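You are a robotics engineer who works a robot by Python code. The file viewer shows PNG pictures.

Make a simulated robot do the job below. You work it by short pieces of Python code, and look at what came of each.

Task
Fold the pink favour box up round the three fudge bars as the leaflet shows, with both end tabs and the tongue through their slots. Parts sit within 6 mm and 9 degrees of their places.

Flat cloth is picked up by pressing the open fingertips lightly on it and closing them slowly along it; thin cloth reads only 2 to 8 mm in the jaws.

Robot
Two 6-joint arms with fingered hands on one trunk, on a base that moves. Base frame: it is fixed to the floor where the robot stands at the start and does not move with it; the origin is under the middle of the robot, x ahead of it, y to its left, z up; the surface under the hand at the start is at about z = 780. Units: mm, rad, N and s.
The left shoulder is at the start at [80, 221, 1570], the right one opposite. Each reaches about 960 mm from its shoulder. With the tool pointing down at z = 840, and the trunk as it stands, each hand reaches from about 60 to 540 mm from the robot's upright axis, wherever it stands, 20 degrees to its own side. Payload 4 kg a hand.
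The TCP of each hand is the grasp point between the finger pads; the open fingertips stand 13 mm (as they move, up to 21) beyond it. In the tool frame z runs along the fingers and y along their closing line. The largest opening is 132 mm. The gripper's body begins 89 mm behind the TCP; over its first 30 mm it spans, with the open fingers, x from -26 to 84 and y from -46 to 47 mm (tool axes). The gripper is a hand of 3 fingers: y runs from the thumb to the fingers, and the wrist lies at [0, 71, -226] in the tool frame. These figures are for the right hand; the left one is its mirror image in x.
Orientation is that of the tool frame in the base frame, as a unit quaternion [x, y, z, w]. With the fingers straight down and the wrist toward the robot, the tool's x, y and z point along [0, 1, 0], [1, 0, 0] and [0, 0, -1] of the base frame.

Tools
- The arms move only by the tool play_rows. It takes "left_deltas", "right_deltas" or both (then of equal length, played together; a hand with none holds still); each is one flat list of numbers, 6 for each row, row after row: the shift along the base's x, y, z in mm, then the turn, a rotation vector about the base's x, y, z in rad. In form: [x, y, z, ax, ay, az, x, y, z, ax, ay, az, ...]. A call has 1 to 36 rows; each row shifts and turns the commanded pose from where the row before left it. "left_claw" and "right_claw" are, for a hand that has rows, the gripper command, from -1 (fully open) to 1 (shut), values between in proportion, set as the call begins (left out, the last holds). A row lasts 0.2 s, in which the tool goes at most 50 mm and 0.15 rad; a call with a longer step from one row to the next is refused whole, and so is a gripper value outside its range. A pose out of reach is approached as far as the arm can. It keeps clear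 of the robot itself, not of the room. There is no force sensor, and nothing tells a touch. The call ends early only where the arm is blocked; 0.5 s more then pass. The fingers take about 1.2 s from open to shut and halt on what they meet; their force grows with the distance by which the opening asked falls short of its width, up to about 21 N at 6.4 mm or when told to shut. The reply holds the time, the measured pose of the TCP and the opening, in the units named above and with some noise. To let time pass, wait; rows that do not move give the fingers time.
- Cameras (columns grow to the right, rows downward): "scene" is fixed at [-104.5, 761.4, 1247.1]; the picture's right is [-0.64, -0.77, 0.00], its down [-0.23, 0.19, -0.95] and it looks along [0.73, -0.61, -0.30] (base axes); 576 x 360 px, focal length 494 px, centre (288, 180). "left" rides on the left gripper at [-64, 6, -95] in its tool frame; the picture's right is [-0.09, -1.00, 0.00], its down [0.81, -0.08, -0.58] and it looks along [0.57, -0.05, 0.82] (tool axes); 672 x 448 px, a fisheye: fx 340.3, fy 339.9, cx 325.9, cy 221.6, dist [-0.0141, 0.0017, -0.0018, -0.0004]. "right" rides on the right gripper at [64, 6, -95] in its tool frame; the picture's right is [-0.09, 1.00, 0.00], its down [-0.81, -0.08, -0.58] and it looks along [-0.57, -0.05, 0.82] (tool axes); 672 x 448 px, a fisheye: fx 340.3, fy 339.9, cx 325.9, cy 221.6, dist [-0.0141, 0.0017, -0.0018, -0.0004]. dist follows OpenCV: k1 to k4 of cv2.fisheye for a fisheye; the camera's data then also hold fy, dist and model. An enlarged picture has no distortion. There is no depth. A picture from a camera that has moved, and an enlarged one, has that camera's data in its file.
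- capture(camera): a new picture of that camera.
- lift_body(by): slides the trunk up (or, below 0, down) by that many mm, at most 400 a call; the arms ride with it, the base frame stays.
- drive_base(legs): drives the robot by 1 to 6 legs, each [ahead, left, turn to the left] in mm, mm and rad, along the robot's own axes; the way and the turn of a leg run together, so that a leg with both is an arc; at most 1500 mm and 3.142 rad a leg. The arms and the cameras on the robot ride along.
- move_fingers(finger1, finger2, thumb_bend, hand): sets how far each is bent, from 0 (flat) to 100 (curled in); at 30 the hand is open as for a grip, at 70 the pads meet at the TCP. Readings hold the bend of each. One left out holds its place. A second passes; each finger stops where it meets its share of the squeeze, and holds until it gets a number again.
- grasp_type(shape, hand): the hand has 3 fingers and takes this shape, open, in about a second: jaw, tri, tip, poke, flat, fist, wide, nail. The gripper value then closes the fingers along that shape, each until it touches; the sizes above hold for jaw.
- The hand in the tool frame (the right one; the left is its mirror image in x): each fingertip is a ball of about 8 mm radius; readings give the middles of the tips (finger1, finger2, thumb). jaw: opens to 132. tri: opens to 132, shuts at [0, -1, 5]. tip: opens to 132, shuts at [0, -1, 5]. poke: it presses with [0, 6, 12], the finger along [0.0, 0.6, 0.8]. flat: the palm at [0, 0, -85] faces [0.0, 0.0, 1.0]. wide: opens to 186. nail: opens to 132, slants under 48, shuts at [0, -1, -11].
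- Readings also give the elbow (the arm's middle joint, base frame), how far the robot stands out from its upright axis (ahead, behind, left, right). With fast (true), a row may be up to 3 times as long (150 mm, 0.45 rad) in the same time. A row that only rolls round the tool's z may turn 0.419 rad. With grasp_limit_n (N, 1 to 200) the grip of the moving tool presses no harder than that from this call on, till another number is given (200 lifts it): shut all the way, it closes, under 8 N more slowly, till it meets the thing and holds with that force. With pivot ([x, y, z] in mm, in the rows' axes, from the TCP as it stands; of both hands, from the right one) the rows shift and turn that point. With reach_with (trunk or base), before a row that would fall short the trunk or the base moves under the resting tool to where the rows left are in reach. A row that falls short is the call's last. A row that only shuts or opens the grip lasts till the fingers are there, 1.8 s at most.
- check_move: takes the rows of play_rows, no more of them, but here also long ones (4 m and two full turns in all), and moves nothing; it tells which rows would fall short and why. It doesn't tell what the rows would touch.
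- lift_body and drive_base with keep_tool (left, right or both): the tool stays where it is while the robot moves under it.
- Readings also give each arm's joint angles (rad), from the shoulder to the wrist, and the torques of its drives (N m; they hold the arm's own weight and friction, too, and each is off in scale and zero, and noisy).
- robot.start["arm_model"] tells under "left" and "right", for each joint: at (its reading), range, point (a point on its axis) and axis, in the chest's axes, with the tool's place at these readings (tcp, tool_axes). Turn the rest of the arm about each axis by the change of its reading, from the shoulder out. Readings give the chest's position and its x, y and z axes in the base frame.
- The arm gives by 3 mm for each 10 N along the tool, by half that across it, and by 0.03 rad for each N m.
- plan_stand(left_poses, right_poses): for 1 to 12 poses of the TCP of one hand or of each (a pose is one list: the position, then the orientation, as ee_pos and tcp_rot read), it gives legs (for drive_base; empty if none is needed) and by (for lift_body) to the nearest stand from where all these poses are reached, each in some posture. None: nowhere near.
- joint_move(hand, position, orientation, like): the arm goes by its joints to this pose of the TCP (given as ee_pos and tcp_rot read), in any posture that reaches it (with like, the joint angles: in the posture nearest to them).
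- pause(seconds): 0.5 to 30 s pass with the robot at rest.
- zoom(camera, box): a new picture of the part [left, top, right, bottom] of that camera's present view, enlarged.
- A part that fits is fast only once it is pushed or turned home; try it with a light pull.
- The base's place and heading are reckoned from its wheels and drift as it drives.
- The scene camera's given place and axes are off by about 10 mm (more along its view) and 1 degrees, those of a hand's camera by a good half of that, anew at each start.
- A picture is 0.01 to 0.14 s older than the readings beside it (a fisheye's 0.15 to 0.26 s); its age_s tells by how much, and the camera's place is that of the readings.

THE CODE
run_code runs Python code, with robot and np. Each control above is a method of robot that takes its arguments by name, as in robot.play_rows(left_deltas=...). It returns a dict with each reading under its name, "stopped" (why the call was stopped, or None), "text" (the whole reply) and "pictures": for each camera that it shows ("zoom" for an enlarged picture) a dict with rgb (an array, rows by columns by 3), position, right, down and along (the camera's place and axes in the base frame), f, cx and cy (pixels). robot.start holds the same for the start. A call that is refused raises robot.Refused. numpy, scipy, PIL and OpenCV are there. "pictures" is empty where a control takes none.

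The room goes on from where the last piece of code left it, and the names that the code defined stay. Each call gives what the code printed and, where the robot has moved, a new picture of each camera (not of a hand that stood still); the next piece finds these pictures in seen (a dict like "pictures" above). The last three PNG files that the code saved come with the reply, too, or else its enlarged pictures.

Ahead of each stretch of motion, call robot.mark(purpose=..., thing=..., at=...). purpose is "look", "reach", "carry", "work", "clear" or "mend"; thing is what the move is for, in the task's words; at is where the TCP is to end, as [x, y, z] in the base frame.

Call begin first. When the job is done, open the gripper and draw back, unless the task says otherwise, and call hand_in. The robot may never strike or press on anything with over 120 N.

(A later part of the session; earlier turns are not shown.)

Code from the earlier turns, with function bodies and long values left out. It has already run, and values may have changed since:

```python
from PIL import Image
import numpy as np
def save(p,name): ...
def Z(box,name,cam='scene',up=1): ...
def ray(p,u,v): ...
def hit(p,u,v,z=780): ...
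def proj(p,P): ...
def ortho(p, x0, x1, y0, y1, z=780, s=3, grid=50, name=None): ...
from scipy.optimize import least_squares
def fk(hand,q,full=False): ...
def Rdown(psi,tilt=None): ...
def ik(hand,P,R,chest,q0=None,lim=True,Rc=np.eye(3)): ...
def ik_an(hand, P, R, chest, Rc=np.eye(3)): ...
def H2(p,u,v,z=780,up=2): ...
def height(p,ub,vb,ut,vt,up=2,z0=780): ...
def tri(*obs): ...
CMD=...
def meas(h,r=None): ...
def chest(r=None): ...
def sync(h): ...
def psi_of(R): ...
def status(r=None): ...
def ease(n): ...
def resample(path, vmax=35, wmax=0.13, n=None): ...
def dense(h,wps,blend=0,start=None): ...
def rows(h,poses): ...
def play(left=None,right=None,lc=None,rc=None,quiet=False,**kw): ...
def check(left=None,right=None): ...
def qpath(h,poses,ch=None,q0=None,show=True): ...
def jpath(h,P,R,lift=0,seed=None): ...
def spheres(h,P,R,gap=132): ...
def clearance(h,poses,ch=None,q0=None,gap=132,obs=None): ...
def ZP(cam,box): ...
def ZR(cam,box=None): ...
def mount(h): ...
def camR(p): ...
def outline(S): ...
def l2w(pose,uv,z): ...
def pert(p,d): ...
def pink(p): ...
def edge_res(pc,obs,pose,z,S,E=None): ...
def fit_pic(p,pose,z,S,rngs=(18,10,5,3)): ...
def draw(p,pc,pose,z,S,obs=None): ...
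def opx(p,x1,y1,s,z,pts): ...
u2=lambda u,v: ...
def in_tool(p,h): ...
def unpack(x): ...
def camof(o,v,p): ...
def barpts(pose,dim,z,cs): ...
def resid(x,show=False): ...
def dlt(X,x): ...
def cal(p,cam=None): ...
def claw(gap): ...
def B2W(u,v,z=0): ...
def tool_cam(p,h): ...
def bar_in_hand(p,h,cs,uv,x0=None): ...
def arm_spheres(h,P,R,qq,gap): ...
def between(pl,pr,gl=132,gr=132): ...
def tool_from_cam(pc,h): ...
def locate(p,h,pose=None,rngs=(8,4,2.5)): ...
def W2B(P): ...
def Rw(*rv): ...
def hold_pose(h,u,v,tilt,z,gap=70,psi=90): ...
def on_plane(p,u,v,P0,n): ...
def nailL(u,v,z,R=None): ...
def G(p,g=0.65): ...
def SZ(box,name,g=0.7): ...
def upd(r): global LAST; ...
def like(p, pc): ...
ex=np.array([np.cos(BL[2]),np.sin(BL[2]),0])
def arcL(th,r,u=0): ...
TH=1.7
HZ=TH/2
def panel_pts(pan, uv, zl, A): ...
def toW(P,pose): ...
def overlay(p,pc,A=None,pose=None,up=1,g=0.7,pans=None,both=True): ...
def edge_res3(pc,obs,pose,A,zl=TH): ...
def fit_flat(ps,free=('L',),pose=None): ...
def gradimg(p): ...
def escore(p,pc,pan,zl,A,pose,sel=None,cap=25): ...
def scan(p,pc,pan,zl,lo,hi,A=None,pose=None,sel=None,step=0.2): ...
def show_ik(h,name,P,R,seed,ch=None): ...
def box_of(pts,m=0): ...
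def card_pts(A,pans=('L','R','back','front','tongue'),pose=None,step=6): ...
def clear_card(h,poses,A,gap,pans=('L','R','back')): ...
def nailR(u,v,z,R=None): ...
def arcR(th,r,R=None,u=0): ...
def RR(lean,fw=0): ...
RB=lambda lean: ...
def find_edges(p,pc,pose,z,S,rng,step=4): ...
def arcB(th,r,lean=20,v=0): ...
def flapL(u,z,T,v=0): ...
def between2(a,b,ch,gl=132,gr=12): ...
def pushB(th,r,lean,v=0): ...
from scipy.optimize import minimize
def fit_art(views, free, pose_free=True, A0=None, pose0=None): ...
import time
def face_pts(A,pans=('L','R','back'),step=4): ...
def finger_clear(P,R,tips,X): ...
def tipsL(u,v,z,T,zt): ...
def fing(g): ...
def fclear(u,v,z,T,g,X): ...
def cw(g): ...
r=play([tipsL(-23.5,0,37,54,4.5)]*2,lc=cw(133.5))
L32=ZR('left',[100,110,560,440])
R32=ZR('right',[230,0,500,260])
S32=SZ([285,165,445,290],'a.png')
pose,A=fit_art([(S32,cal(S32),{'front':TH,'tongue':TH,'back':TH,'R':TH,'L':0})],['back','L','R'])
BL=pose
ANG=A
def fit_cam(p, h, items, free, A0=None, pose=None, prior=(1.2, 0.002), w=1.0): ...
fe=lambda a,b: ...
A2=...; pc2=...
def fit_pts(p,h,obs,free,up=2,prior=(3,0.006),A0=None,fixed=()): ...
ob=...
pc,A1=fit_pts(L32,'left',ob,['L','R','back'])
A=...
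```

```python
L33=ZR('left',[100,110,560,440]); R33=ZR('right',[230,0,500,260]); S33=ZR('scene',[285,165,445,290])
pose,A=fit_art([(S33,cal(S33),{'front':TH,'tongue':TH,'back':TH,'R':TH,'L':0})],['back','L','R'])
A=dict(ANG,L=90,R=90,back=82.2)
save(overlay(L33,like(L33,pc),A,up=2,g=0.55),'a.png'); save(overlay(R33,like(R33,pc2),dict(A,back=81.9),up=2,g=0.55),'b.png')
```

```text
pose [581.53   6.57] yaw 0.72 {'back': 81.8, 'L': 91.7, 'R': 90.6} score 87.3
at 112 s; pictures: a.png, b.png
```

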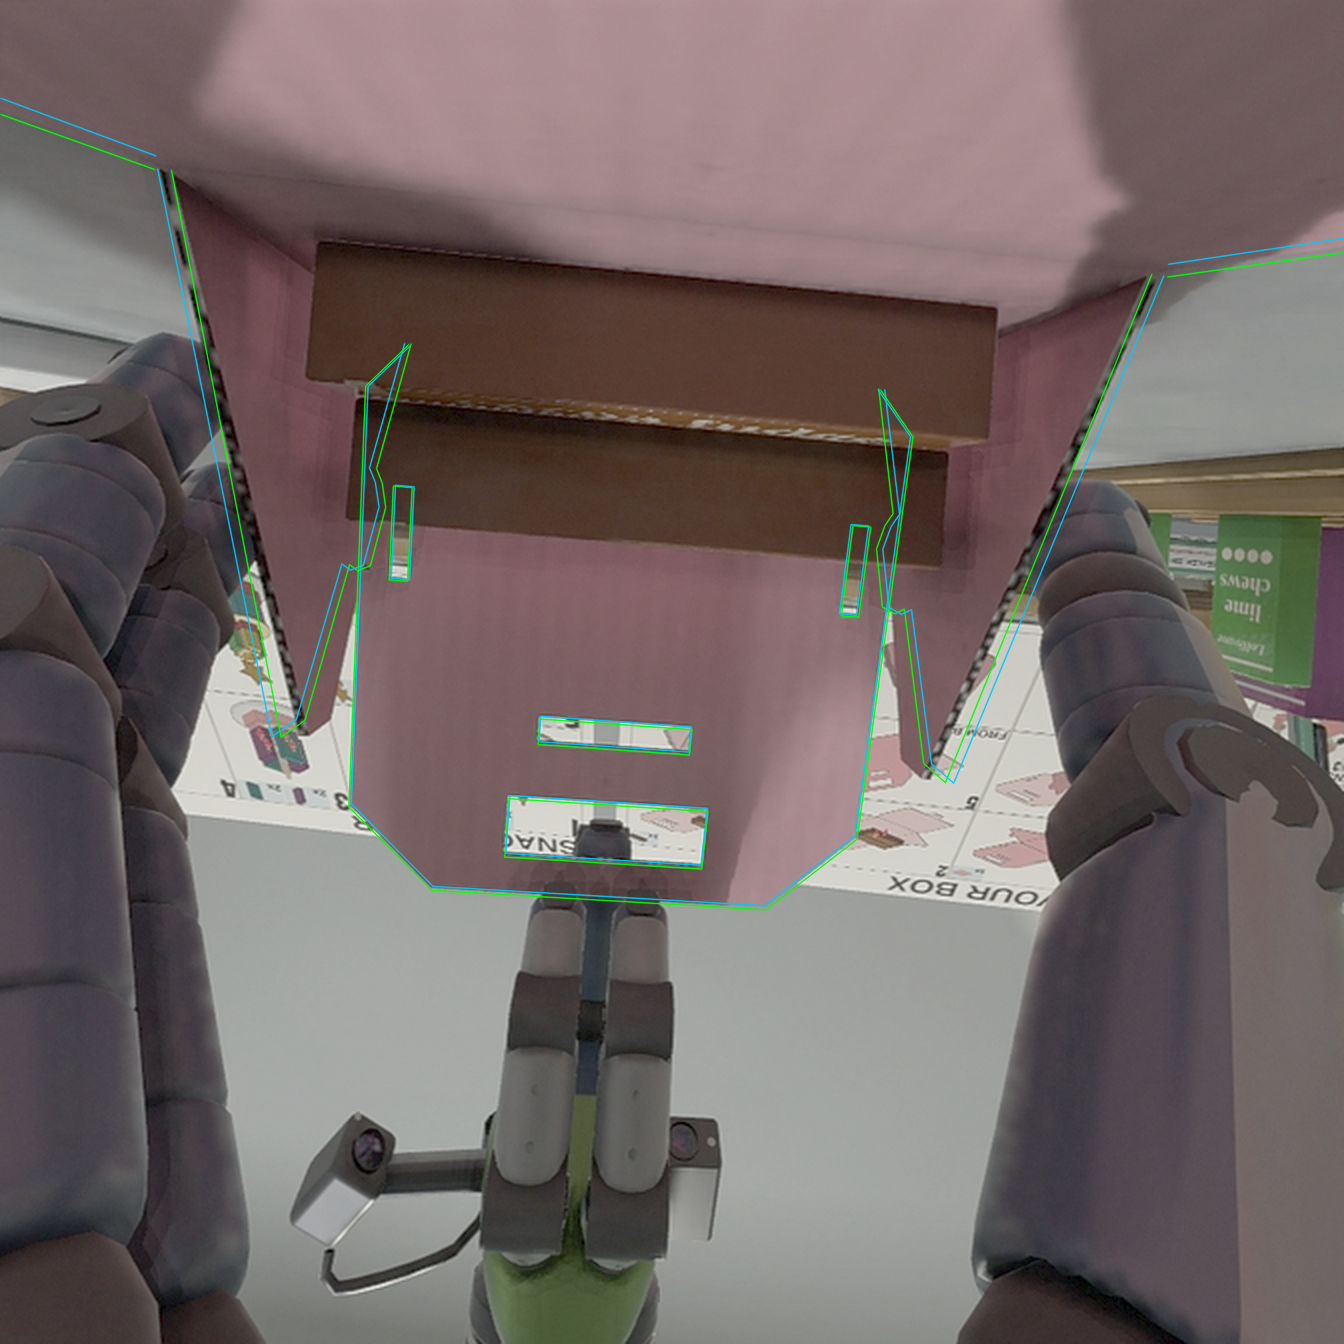

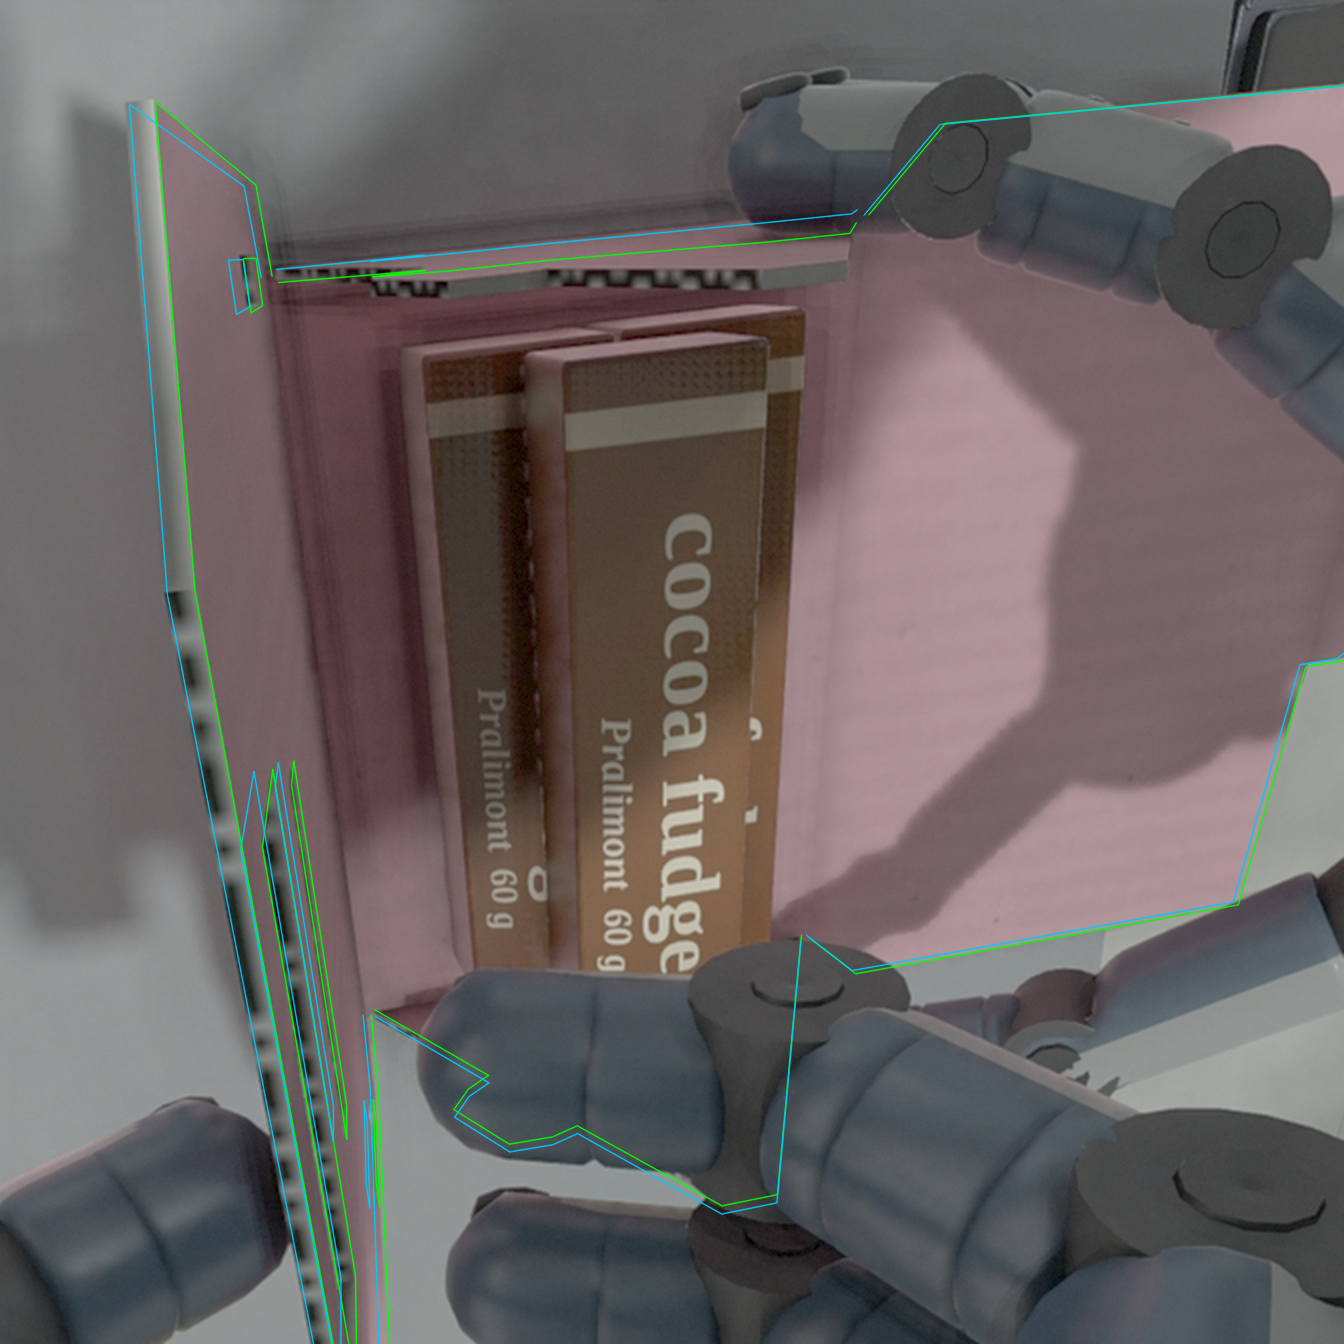

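```python
robot.mark(purpose='work',thing='back panel',at=list(pushB(96,153.5,12)[0]))
offR=np.array([-1.3,0.8,0.8])
pr=[pushB(t,153.5,12) for t in (84,87,90.5,93.5,95.5,96)]
r=play([tuple(CMD['left'])]*6,pr,lc=cw(136.7)); print(r['left_fingertips'])
time.sleep(0.5)
L34=ZR('left',[100,110,560,440]); R34=ZR('right',[230,0,500,260]); S34=ZR('scene',[285,165,445,290])
ANG.update(back=96,L=89,R=88.5); pose,A=fit_art([(S34,cal(S34),{'front':TH,'tongue':TH,'back':TH,'R':TH,'L':0})],['back','L','R'])
A=dict(A,L=90,R=90)
save(overlay(L34,like(L34,pc),A,up=2,g=0.55),'a.png'); save(np.array(Image.fromarray(G(R34,0.55)).resize((1344,1344),Image.LANCZOS)),'b.png')
```

```text
t 113.4 stopped None base [131.4, -1.1, 0.002] chest [133.7, 0.4, 1452.9]
left [555.2   5.6 819.4] err [0.5  0.56 0.15] roterr [ 0.1   0.15 -0.04] psi -89.4 z [ 0.81  0.01 -0.59] gap 131.3 q [-1.065, -0.079, 0.0, 1.396, -1.038, -1.719, -0.07]
right [607.5   7.5 925.8] err [ 0.84 -0.21 -0.34] roterr [ 0.07  0.02 -0.07] psi -179.3 z [-0.21 -0.   -0.98] gap 11.6 q [-0.545, 0.166, 0.0, 1.728, -0.243, -1.466, -2.635]
[[-12.2, 75.1, 3.8], [11.7, 73.5, 6.1], [0.4, -76.8, 3.8]]
pose [581.58   6.3 ] yaw 0.66 {'back': 95.9, 'L': 89.3, 'R': 90.7} score 90.4
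at 113 s; pictures: scene, right, a.png, b.png
```

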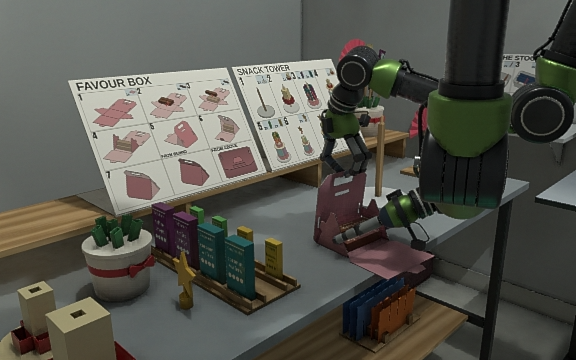

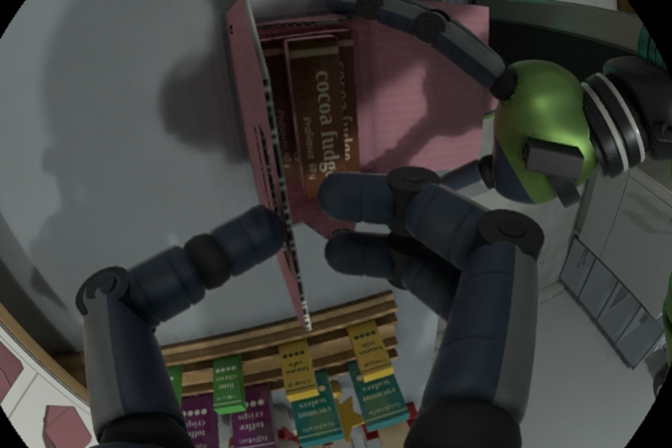

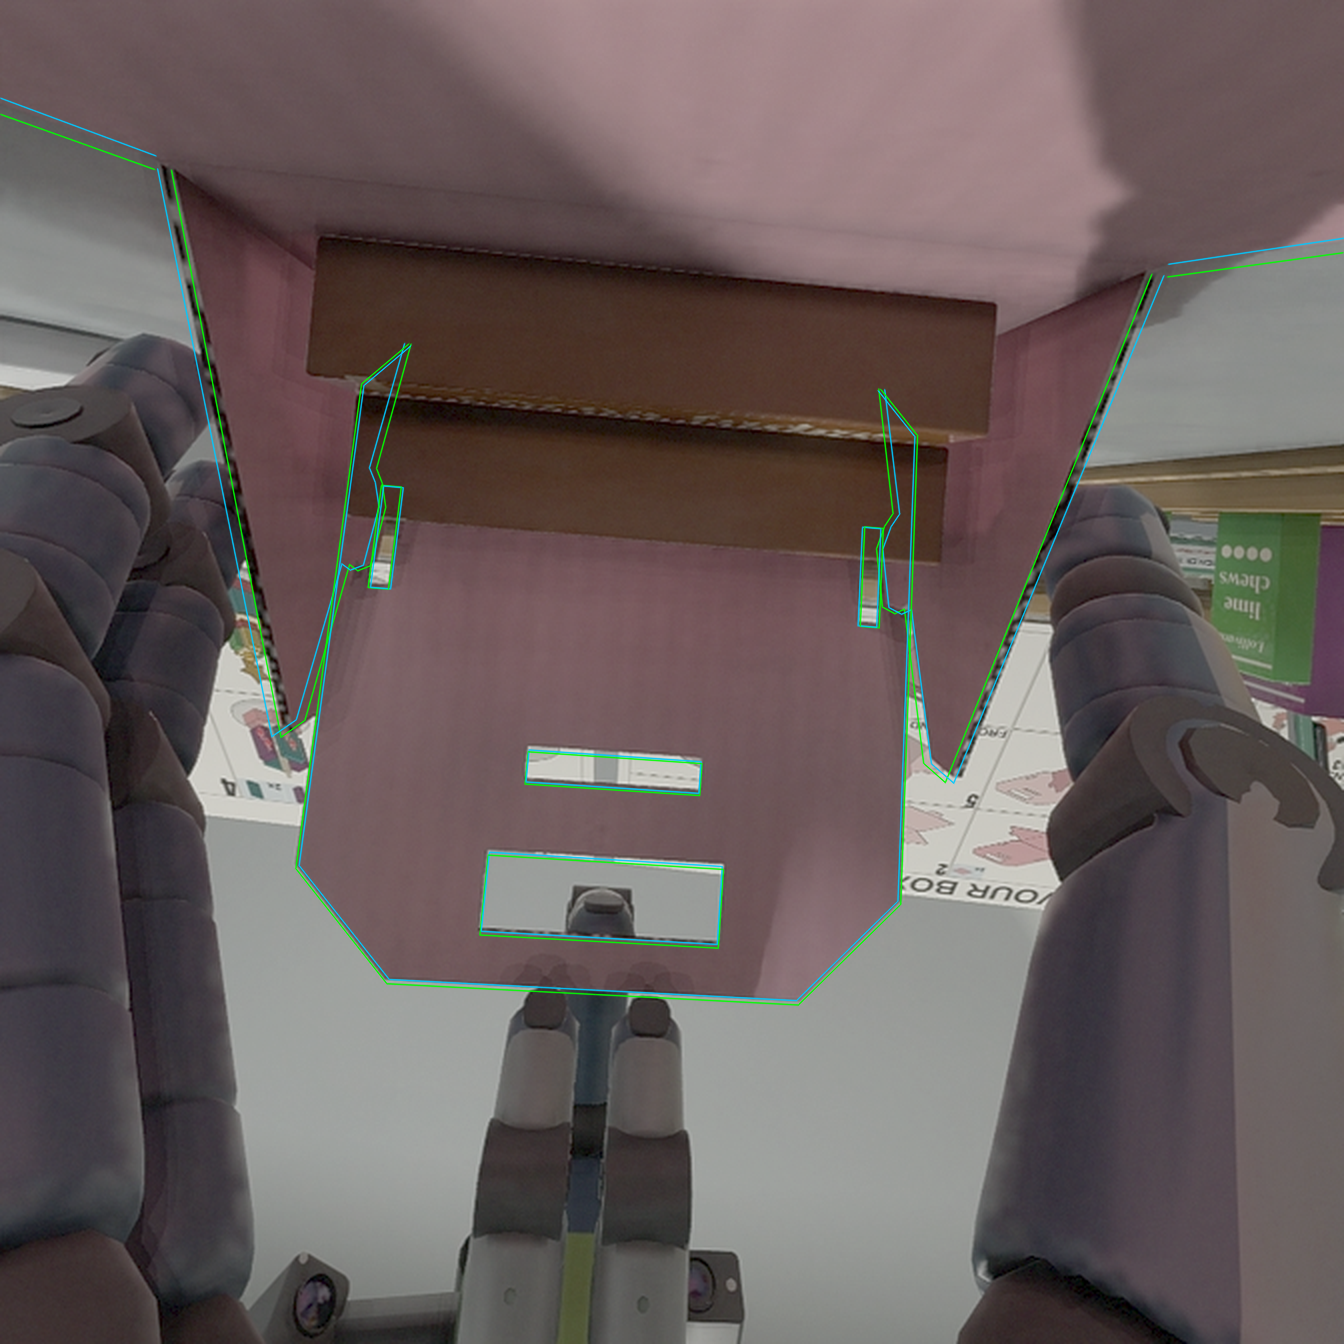

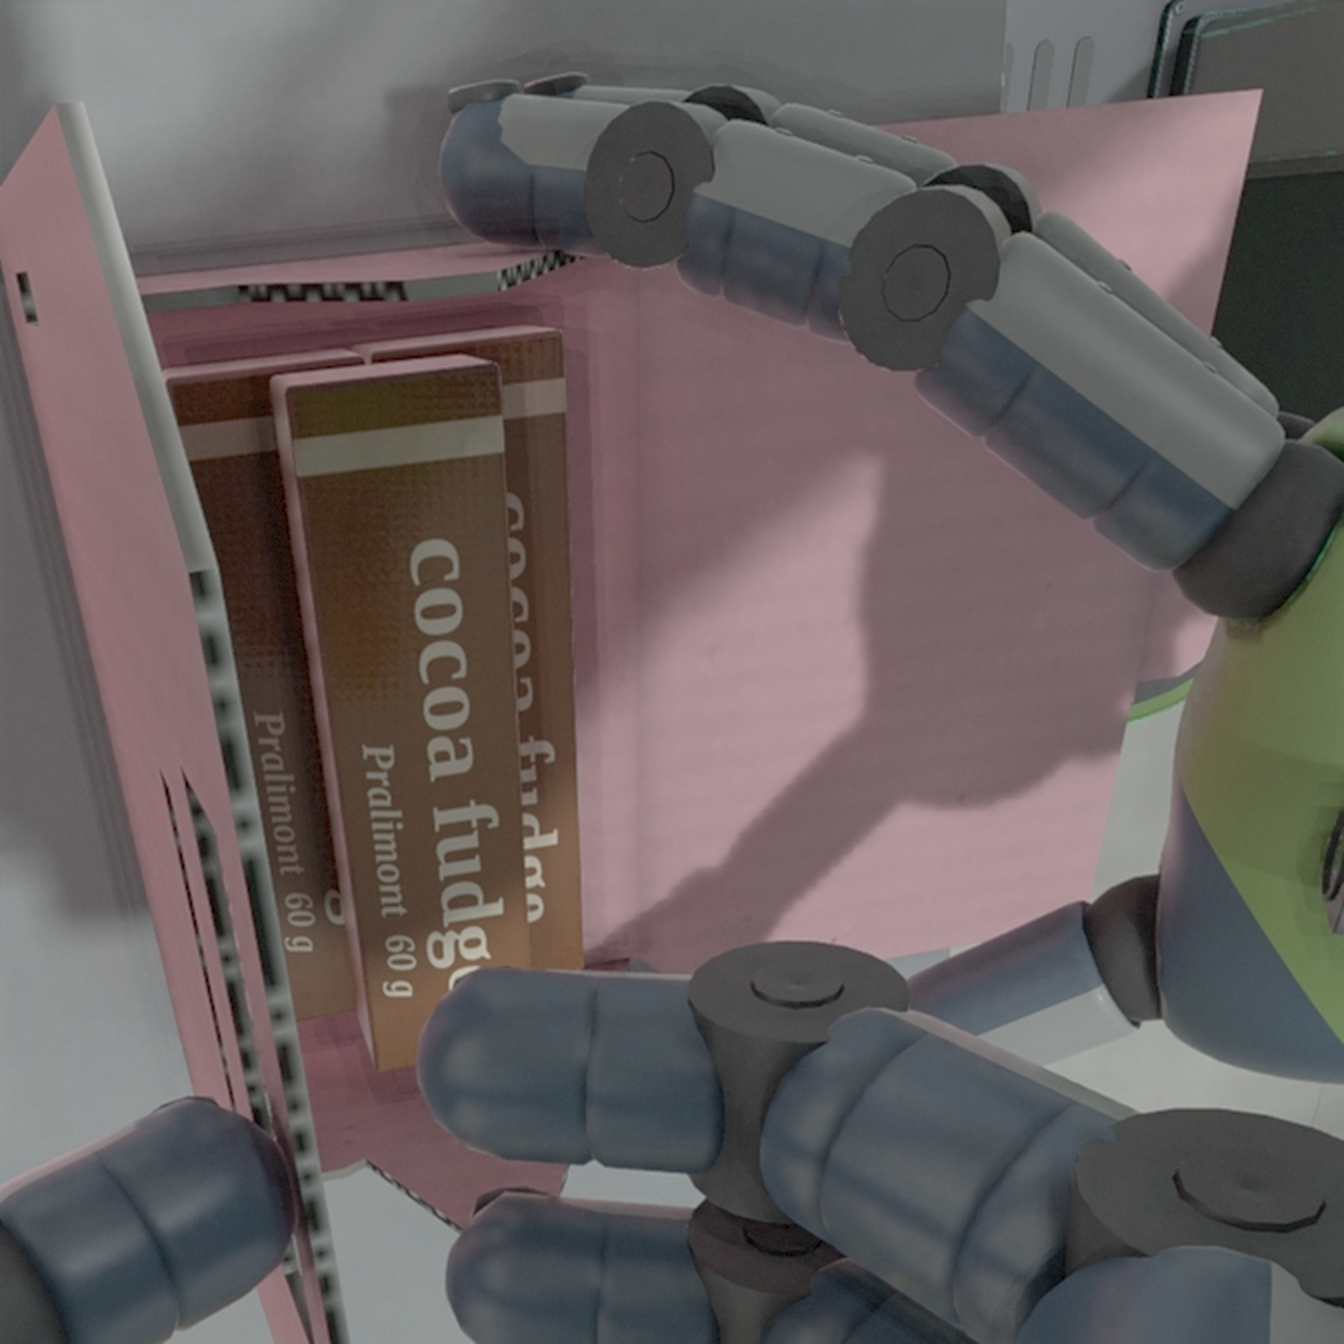

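```python
BL=pose; yaw=np.degrees(BL[2]); ANG.update(back=95.9,L=90,R=90)
robot.mark(purpose='work',thing='back panel',at=list(pushB(107,153.5,10)[0]))
pl=[(CMD['left'][0]+[0,-0.5,0],CMD['left'][1])]
pr=[pushB(t,153.5,l) for t,l in ((96.5,12),(98,12),(100,11.5),(102,11),(104,10.5),(106,10),(107,10))]
r=play(pl,pr); print(r['left_fingertips'],r['right_joint torques'])
time.sleep(0.3)
L35=ZR('left',[100,110,560,440]); R35=ZR('right',[150,0,350,130]); S35=ZR('scene',[285,165,445,290])
ANG.update(back=107); pose,A=fit_art([(S35,cal(S35),{'front':TH,'tongue':TH,'back':TH,'L':0})],['back','L'])
save(G(L35,0.55),'a.png'); save(G(R35,0.6),'b.png'); SZ([305,195,365,250],'c.png');
```

```text
t 115.6 stopped None base [131.4, -1.1, 0.002] chest [133.6, 0.3, 1452.9]
left [555.3   5.6 819.3] err [0.6  1.06 0.05] roterr [ 0.1   0.15 -0.04] psi -89.4 z [ 0.81  0.01 -0.59] gap 133.1 q [-1.063, -0.079, 0.0, 1.396, -1.038, -1.717, -0.07]
right [579.7   6.1 920.7] err [ 1.86 -0.97 -0.83] roterr [-0.26  0.06  0.1 ] psi -179.3 z [-0.17 -0.01 -0.98] gap 11.9 q [-0.593, 0.084, 0.0, 1.812, -0.283, -1.454, -2.592]
[[-12.2, 75.1, 3.8], [12.0, 74.2, 6.0], [-0.5, -76.6, 3.2]] [-0.39, 10.25, 0.39, 7.34, 0.16, 0.03, -0.1]
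pose [581.73   5.43] yaw 0.29 {'back': 106.7, 'L': 90.0} score 73.0
at 116 s; pictures: scene, right, a.png, b.png, c.png
```

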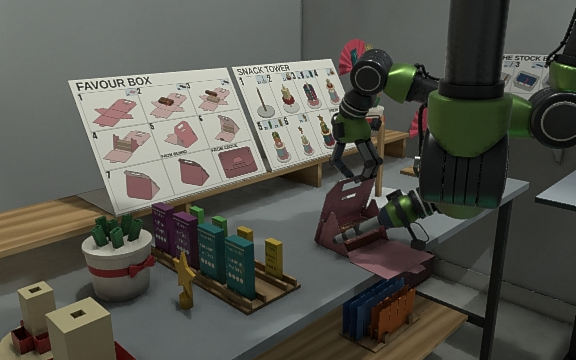

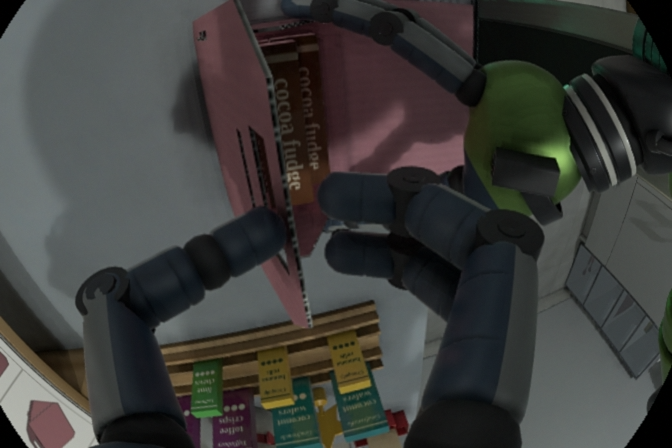

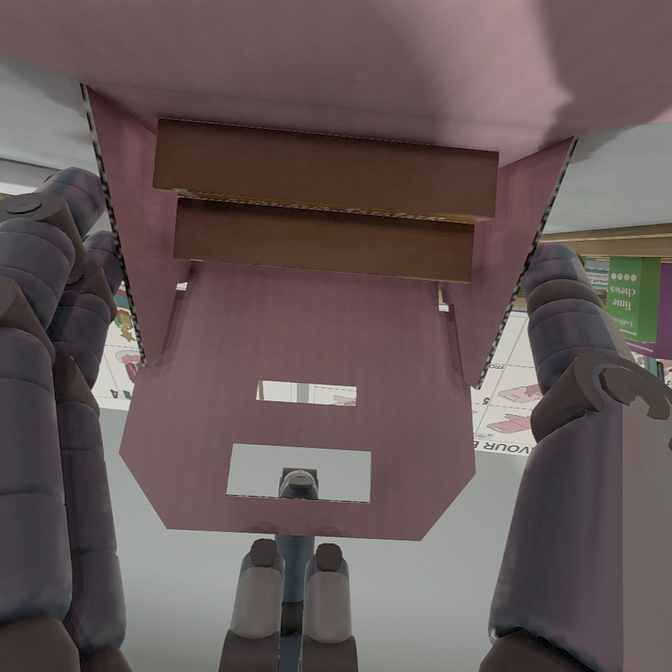

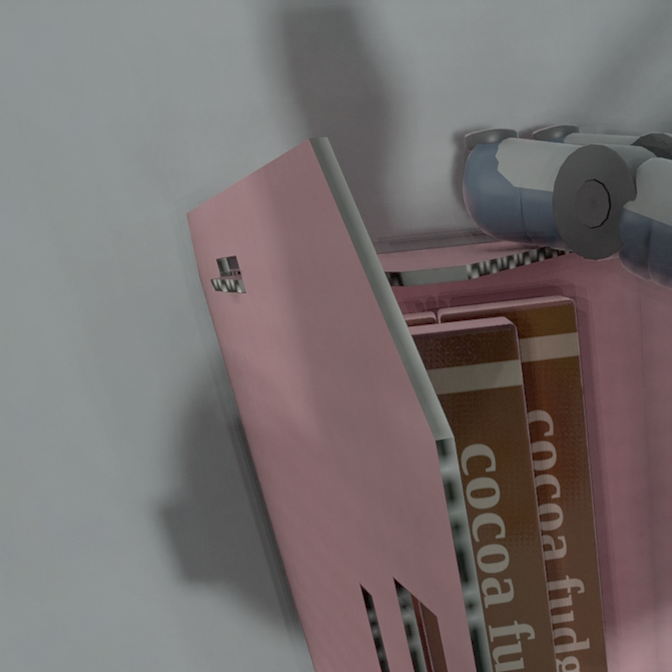

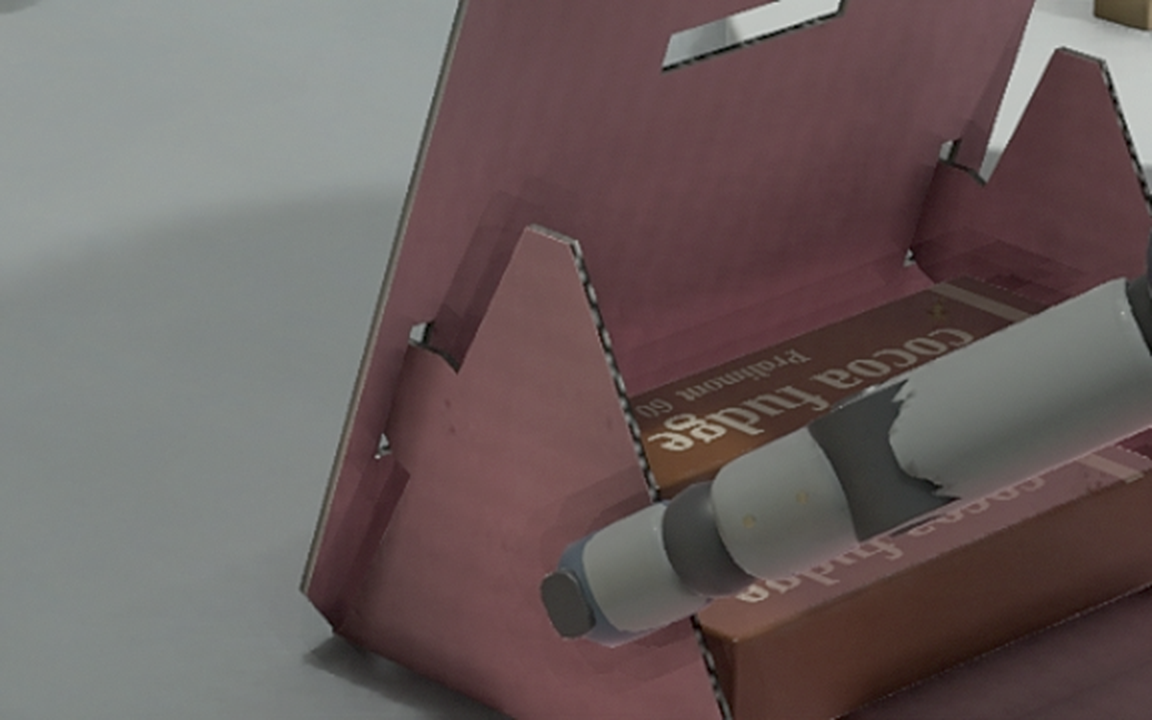

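```python
robot.mark(purpose='work',thing='back panel',at=list(pushB(117,153.5,8)[0]))
pr=[pushB(t,153.5,l) for t,l in ((108.5,10),(110.5,9.5),(112.5,9),(114.5,8.5),(116,8),(117,8))]
r=play(None,pr); print(r['left_fingertips'],r['right_joint torques'],r['right_fingertips'])
time.sleep(0.3)
L36=ZR('left',[100,110,560,440]); R36=ZR('right',[120,0,320,130]); S36=ZR('scene',[285,165,445,290])
ANG.update(back=116.5); pose,A=fit_art([(S36,cal(S36),{'front':TH,'tongue':TH,'back':TH,'L':0})],['back','L'])
save(G(L36,0.55),'a.png'); save(G(R36,0.6),'b.png'); SZ([305,195,365,250],'c.png');
```

```text
t 118.3 stopped None base [131.4, -1.1, 0.002] chest [133.5, 0.1, 1452.9]
left [555.3   5.6 819.3] err [0.6  1.06 0.05] roterr [ 0.1   0.15 -0.04] psi -89.4 z [ 0.81  0.01 -0.59] gap 132.8 q [-1.063, -0.079, 0.0, 1.396, -1.037, -1.717, -0.07]
right [553.3   7.1 912.4] err [ 0.58  0.32 -0.11] roterr [-0.27  0.11  0.09] psi -179.3 z [-0.14 -0.01 -0.99] gap 11.6 q [-0.644, 0.007, 0.0, 1.873, -0.325, -1.426, -2.538]
[[-12.2, 75.1, 3.8], [11.9, 73.6, 4.4], [-0.5, -77.0, 3.2]] [-0.73, 8.12, 0.76, 7.23, 0.32, -0.15, -0.07] [[12.2, 14.1, -11.0], [-11.7, 13.9, -11.2], [0.2, -15.1, -12.2]]
pose [581.45   6.02] yaw 0.61 {'back': 116.9, 'L': 89.5} score 69.9
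at 118 s; pictures: scene, right, a.png, b.png, c.png
```

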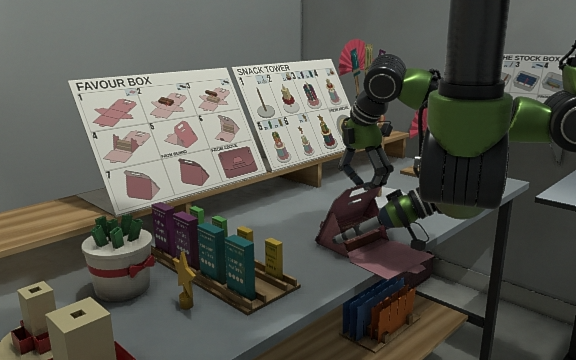

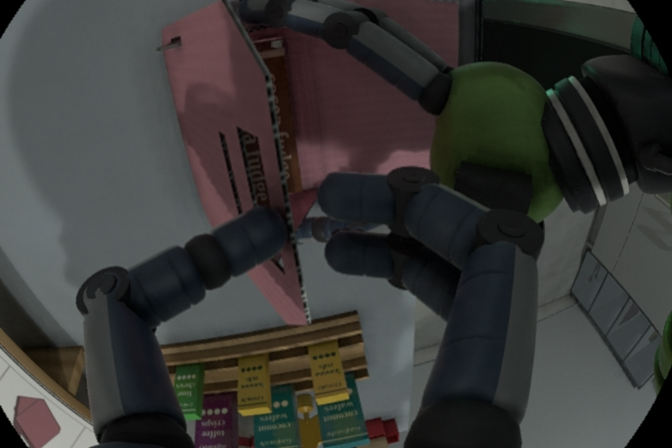

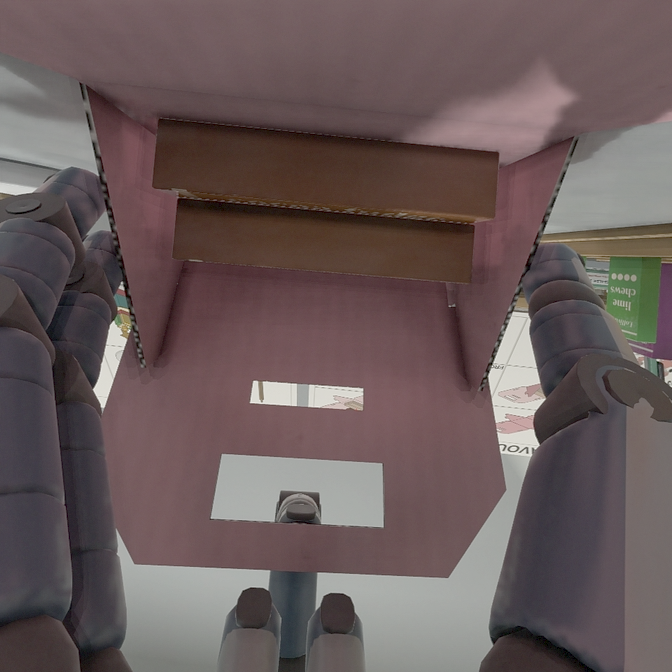

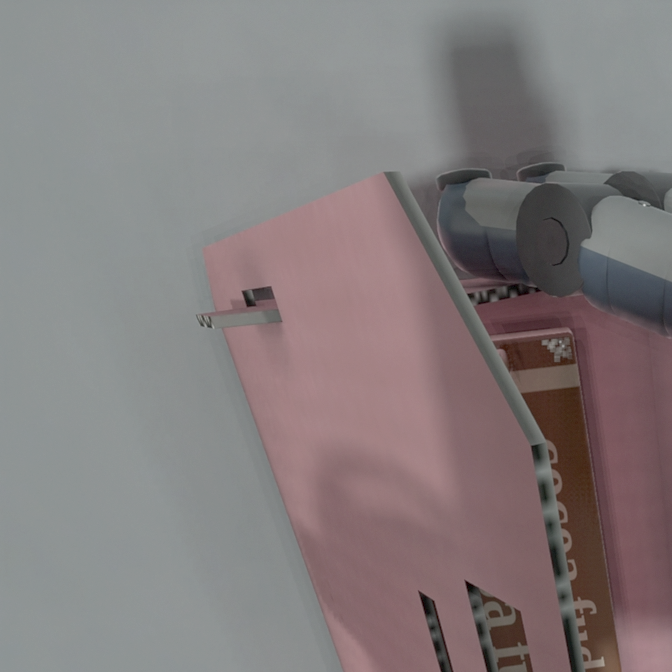

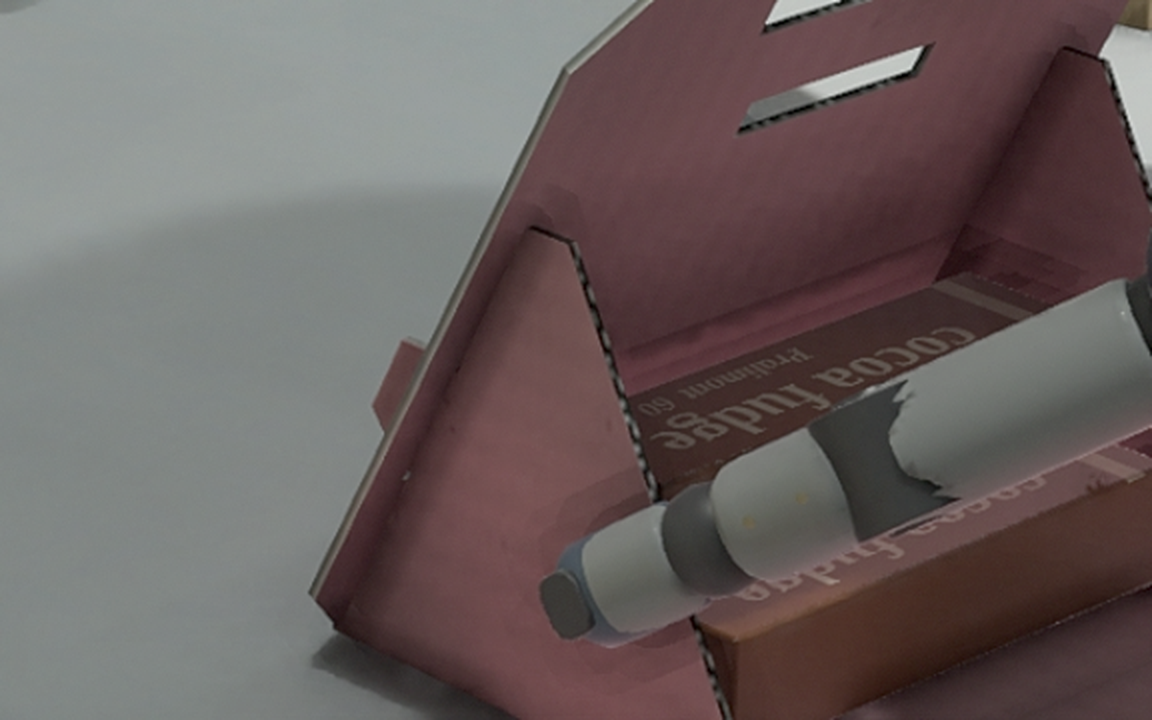

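```python
BL=pose; yaw=np.degrees(BL[2]); ANG.update(back=116.9,L=90,R=90)
r=play(None,[pushB(117.7,153.3,8),pushB(118.3,153,8)],quiet=True); print(r['right_joint torques'])
robot.mark(purpose='clear',thing='end flaps',at=list(CMD['left'][0]))
r=play([tuple(CMD['left'])]*2,lc=cw(152),quiet=True); print(r['left_finger_gap'])
S37a=ZR('scene',[285,165,445,290])
robot.mark(purpose='clear',thing='back panel',at=list(pushB(112,153.5,8)[0]))
r=play(None,[pushB(t,153.5,8) for t in (117,115.5,114,112.5,112)])
time.sleep(0.5)
S37=ZR('scene',[285,165,445,290])
for s in (S37a,S37): pose,A=fit_art([(s,cal(s),{'front':TH,'tongue':TH,'back':TH,'L':0})],['back','L'])
scan(S37,cal(S37),'back',TH,105,122,A,pose)
R37=ZR('right',[120,0,400,300]); save(G(R37,0.6),'b.png'); SZ([305,165,400,250],'c.png');
```

```text
[-0.59, 6.93, 1.02, 6.0, 0.43, -0.33, -0.09]
152.0
t 121.9 stopped None base [131.4, -1.1, 0.002] chest [133.6, -1.0, 1452.7]
left [555.4   5.5 819.2] err [ 0.7   0.96 -0.05] roterr [ 0.1   0.15 -0.04] psi -89.4 z [ 0.81  0.01 -0.59] gap 151.1 q [-1.063, -0.079, 0.0, 1.395, -1.038, -1.717, -0.07]
right [566.5   5.9 917. ] err [ 1.37 -0.76 -0.28] roterr [-0.27  0.11  0.14] psi -179.3 z [-0.14 -0.01 -0.99] gap 12.3 q [-0.621, 0.037, 0.0, 1.855, -0.316, -1.428, -2.56]
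pose [581.23   4.53] yaw -0.03 {'back': 117.0, 'L': 89.9} score 67.2
pose [583.4    4.84] yaw 1.18 {'back': 116.1, 'L': 88.9} score 61.5
back zl 1.7 [(112.8, 15.8), (116.2, 8.3), (119.6, 7.5)]
at 122 s; pictures: scene, right, left, b.png, c.png
```

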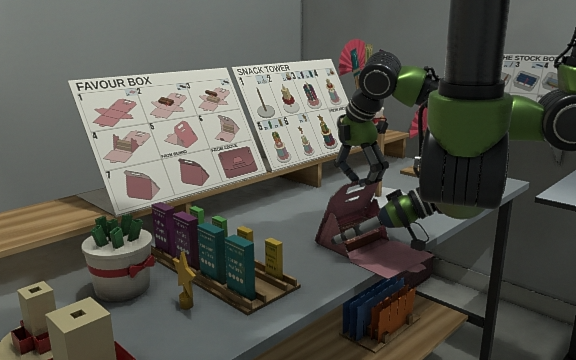

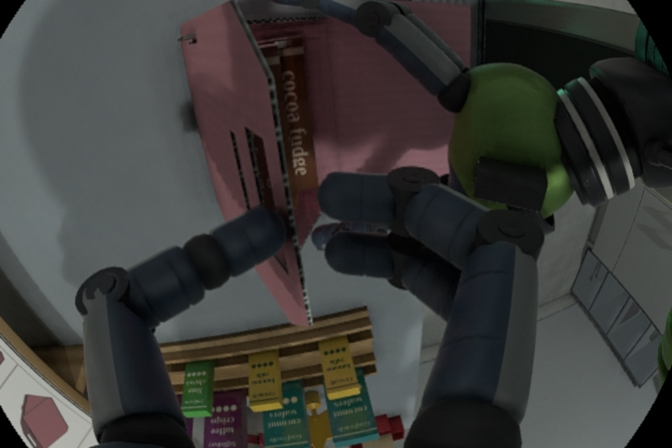

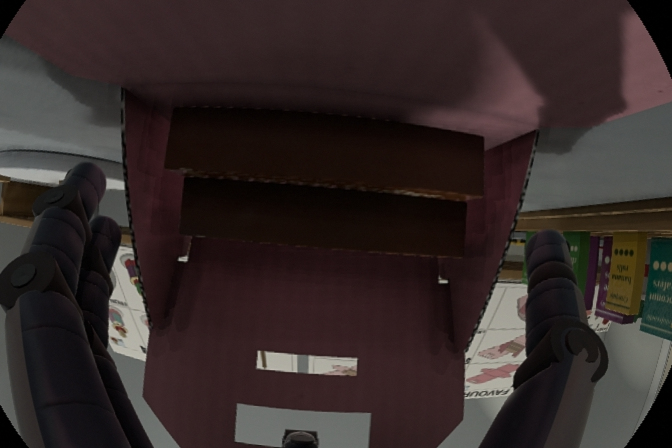

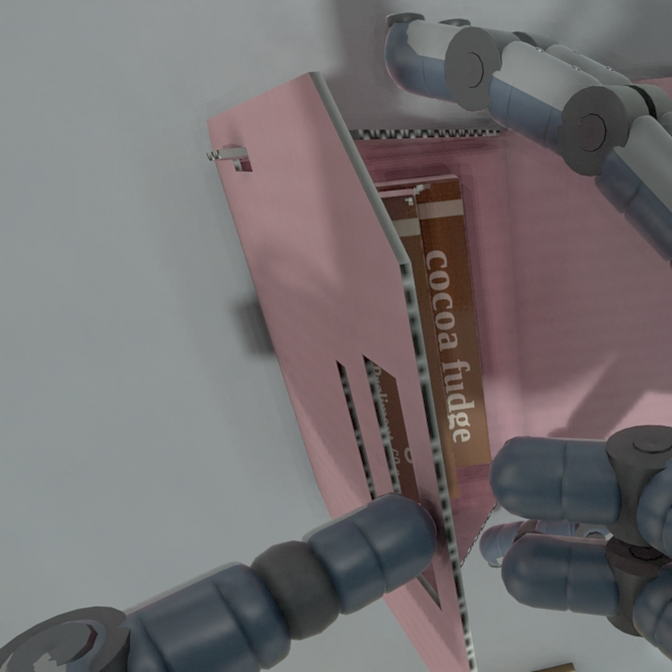

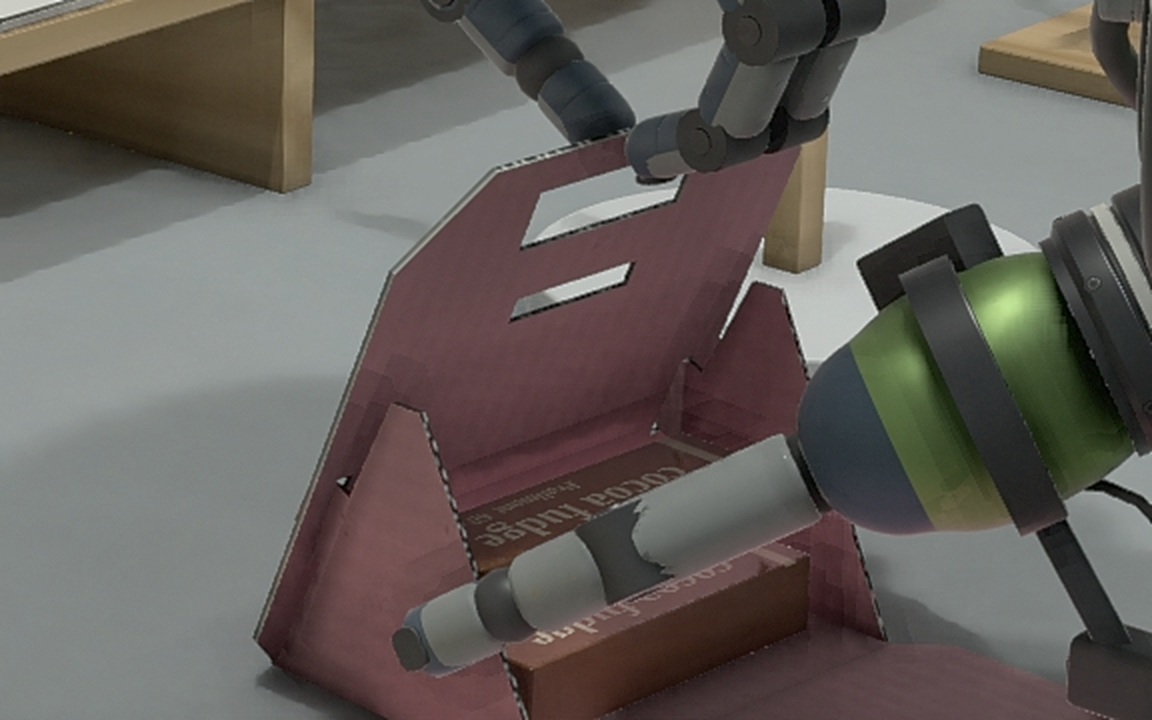

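```python
A0=dict(ANG,back=112,L=88.5,R=88.5)
pose,A=fit_art([(S37,cal(S37),{'front':TH,'tongue':TH,'back':TH,'L':0,'R':TH})],['back','L','R'],A0=A0,pose0=np.array([581.3,5.5,0.008]))
p=ZR('right',[165,15,215,65]); save(G(p,0.6),'a.png')
SZ([314,208,338,238],'b.png',0.6)
p1=ZR('left',[160,235,220,295]); p2=ZR('left',[415,250,475,310]); save(np.hstack([G(p1,0.5),G(p2,0.5)]),'c.png')
```

```text
pose [583.2    3.83] yaw 0.76 {'back': 112.5, 'L': 88.2, 'R': 87.7} score 80.3
at 122 s; pictures: a.png, b.png, c.png
```

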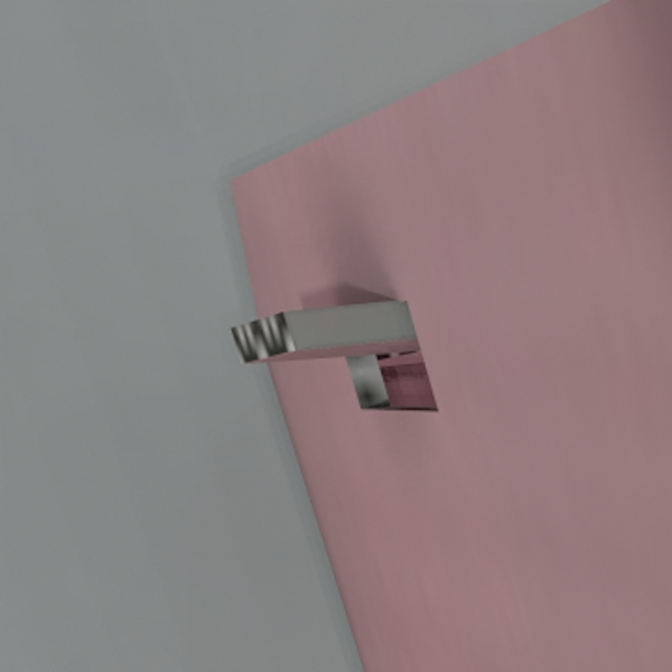

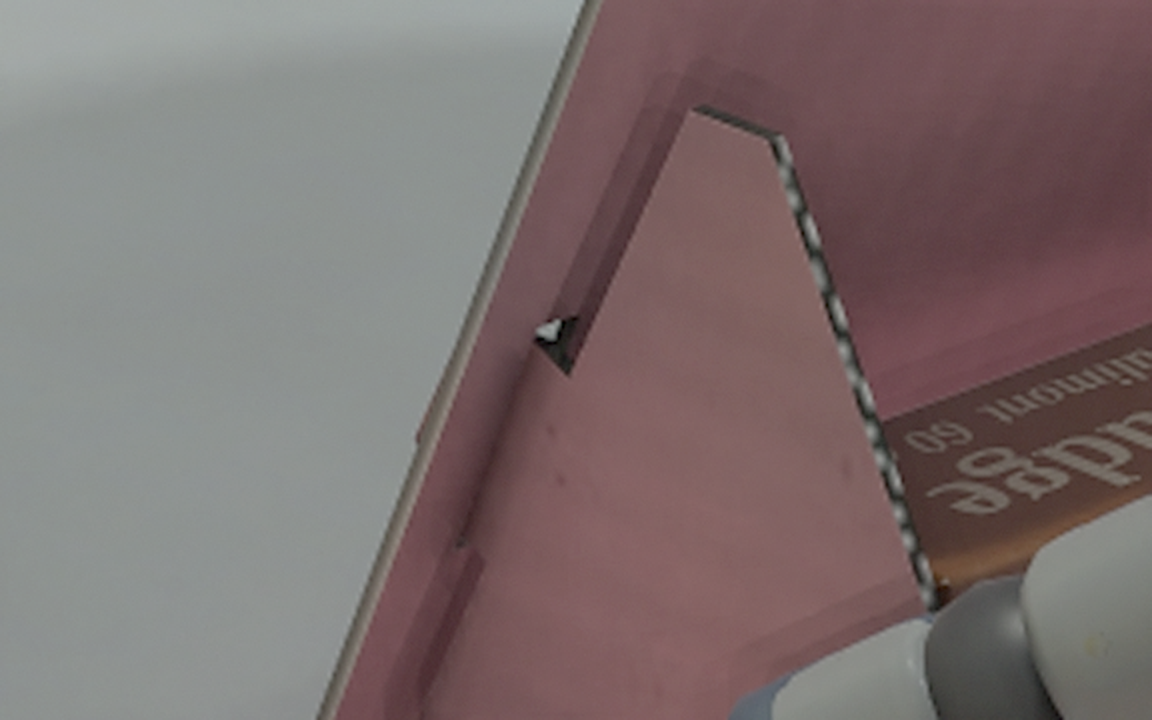

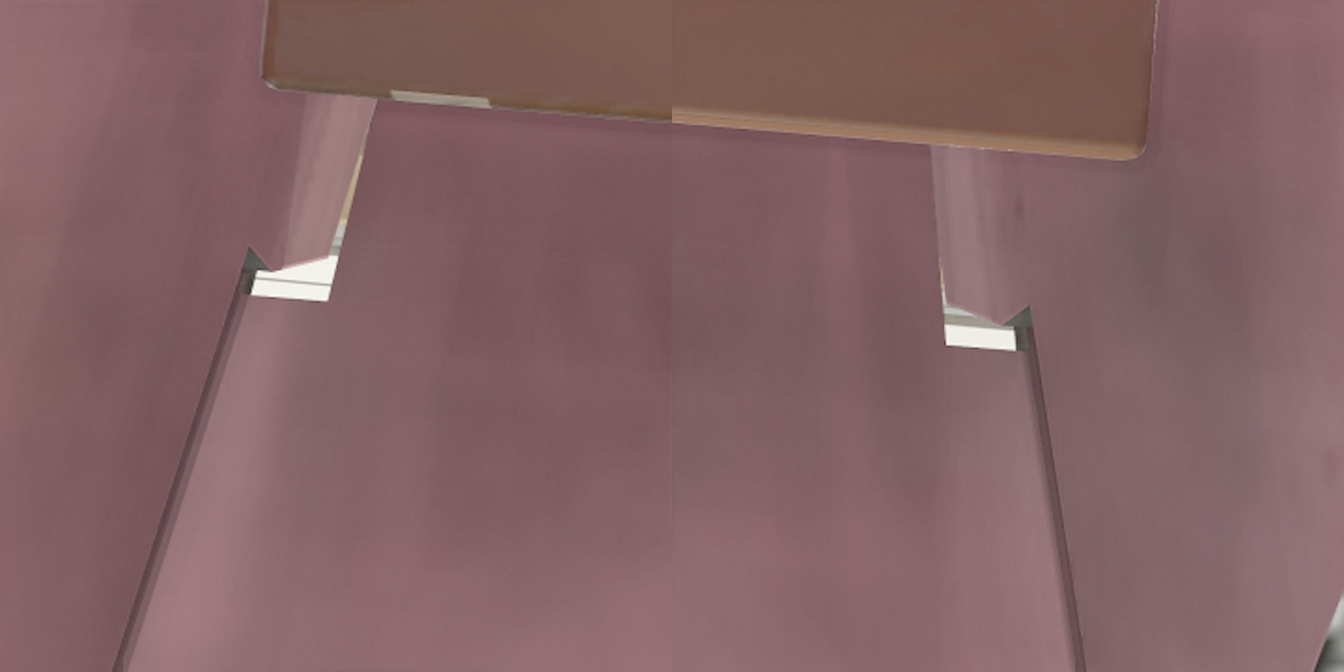

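```python
r=play(None,[pushB(t,153.5,8) for t in (111,110,109,108.3)])
time.sleep(0.7)
S38=ZR('scene',[285,165,445,290])
pose,A=fit_art([(S38,cal(S38),{'front':TH,'tongue':TH,'L':0,'R':TH})],['L','R'],A0=A0,pose0=np.array([581.5,5.5,0.008]))
scan(S38,cal(S38),'back',TH,102,118,A,pose)
R38=ZR('right',[120,0,400,300]); save(G(R38,0.6),'b.png'); SZ([305,165,400,250],'c.png');
```

```text
t 123.0 stopped None base [131.4, -1.1, 0.002] chest [133.8, -0.9, 1452.7]
left [555.5   5.5 819.2] err [ 0.8   0.96 -0.05] roterr [ 0.1   0.15 -0.04] psi -89.4 z [ 0.81  0.01 -0.59] gap 151.1 q [-1.063, -0.079, 0.0, 1.395, -1.038, -1.717, -0.07]
right [574.2   4.8 918.8] err [-0.46 -1.96 -1.3 ] roterr [-0.27  0.11  0.14] psi -179.3 z [-0.14 -0.01 -0.99] gap 12.3 q [-0.609, 0.056, 0.0, 1.84, -0.309, -1.429, -2.574]
pose [583.34   3.95] yaw 0.82 {'L': 88.4, 'R': 86.8} score 66.2
back zl 1.7 [(109.2, 17.6), (113.4, 7.7), (105.2, 6.6)]
at 123 s; pictures: scene, right, b.png, c.png
```

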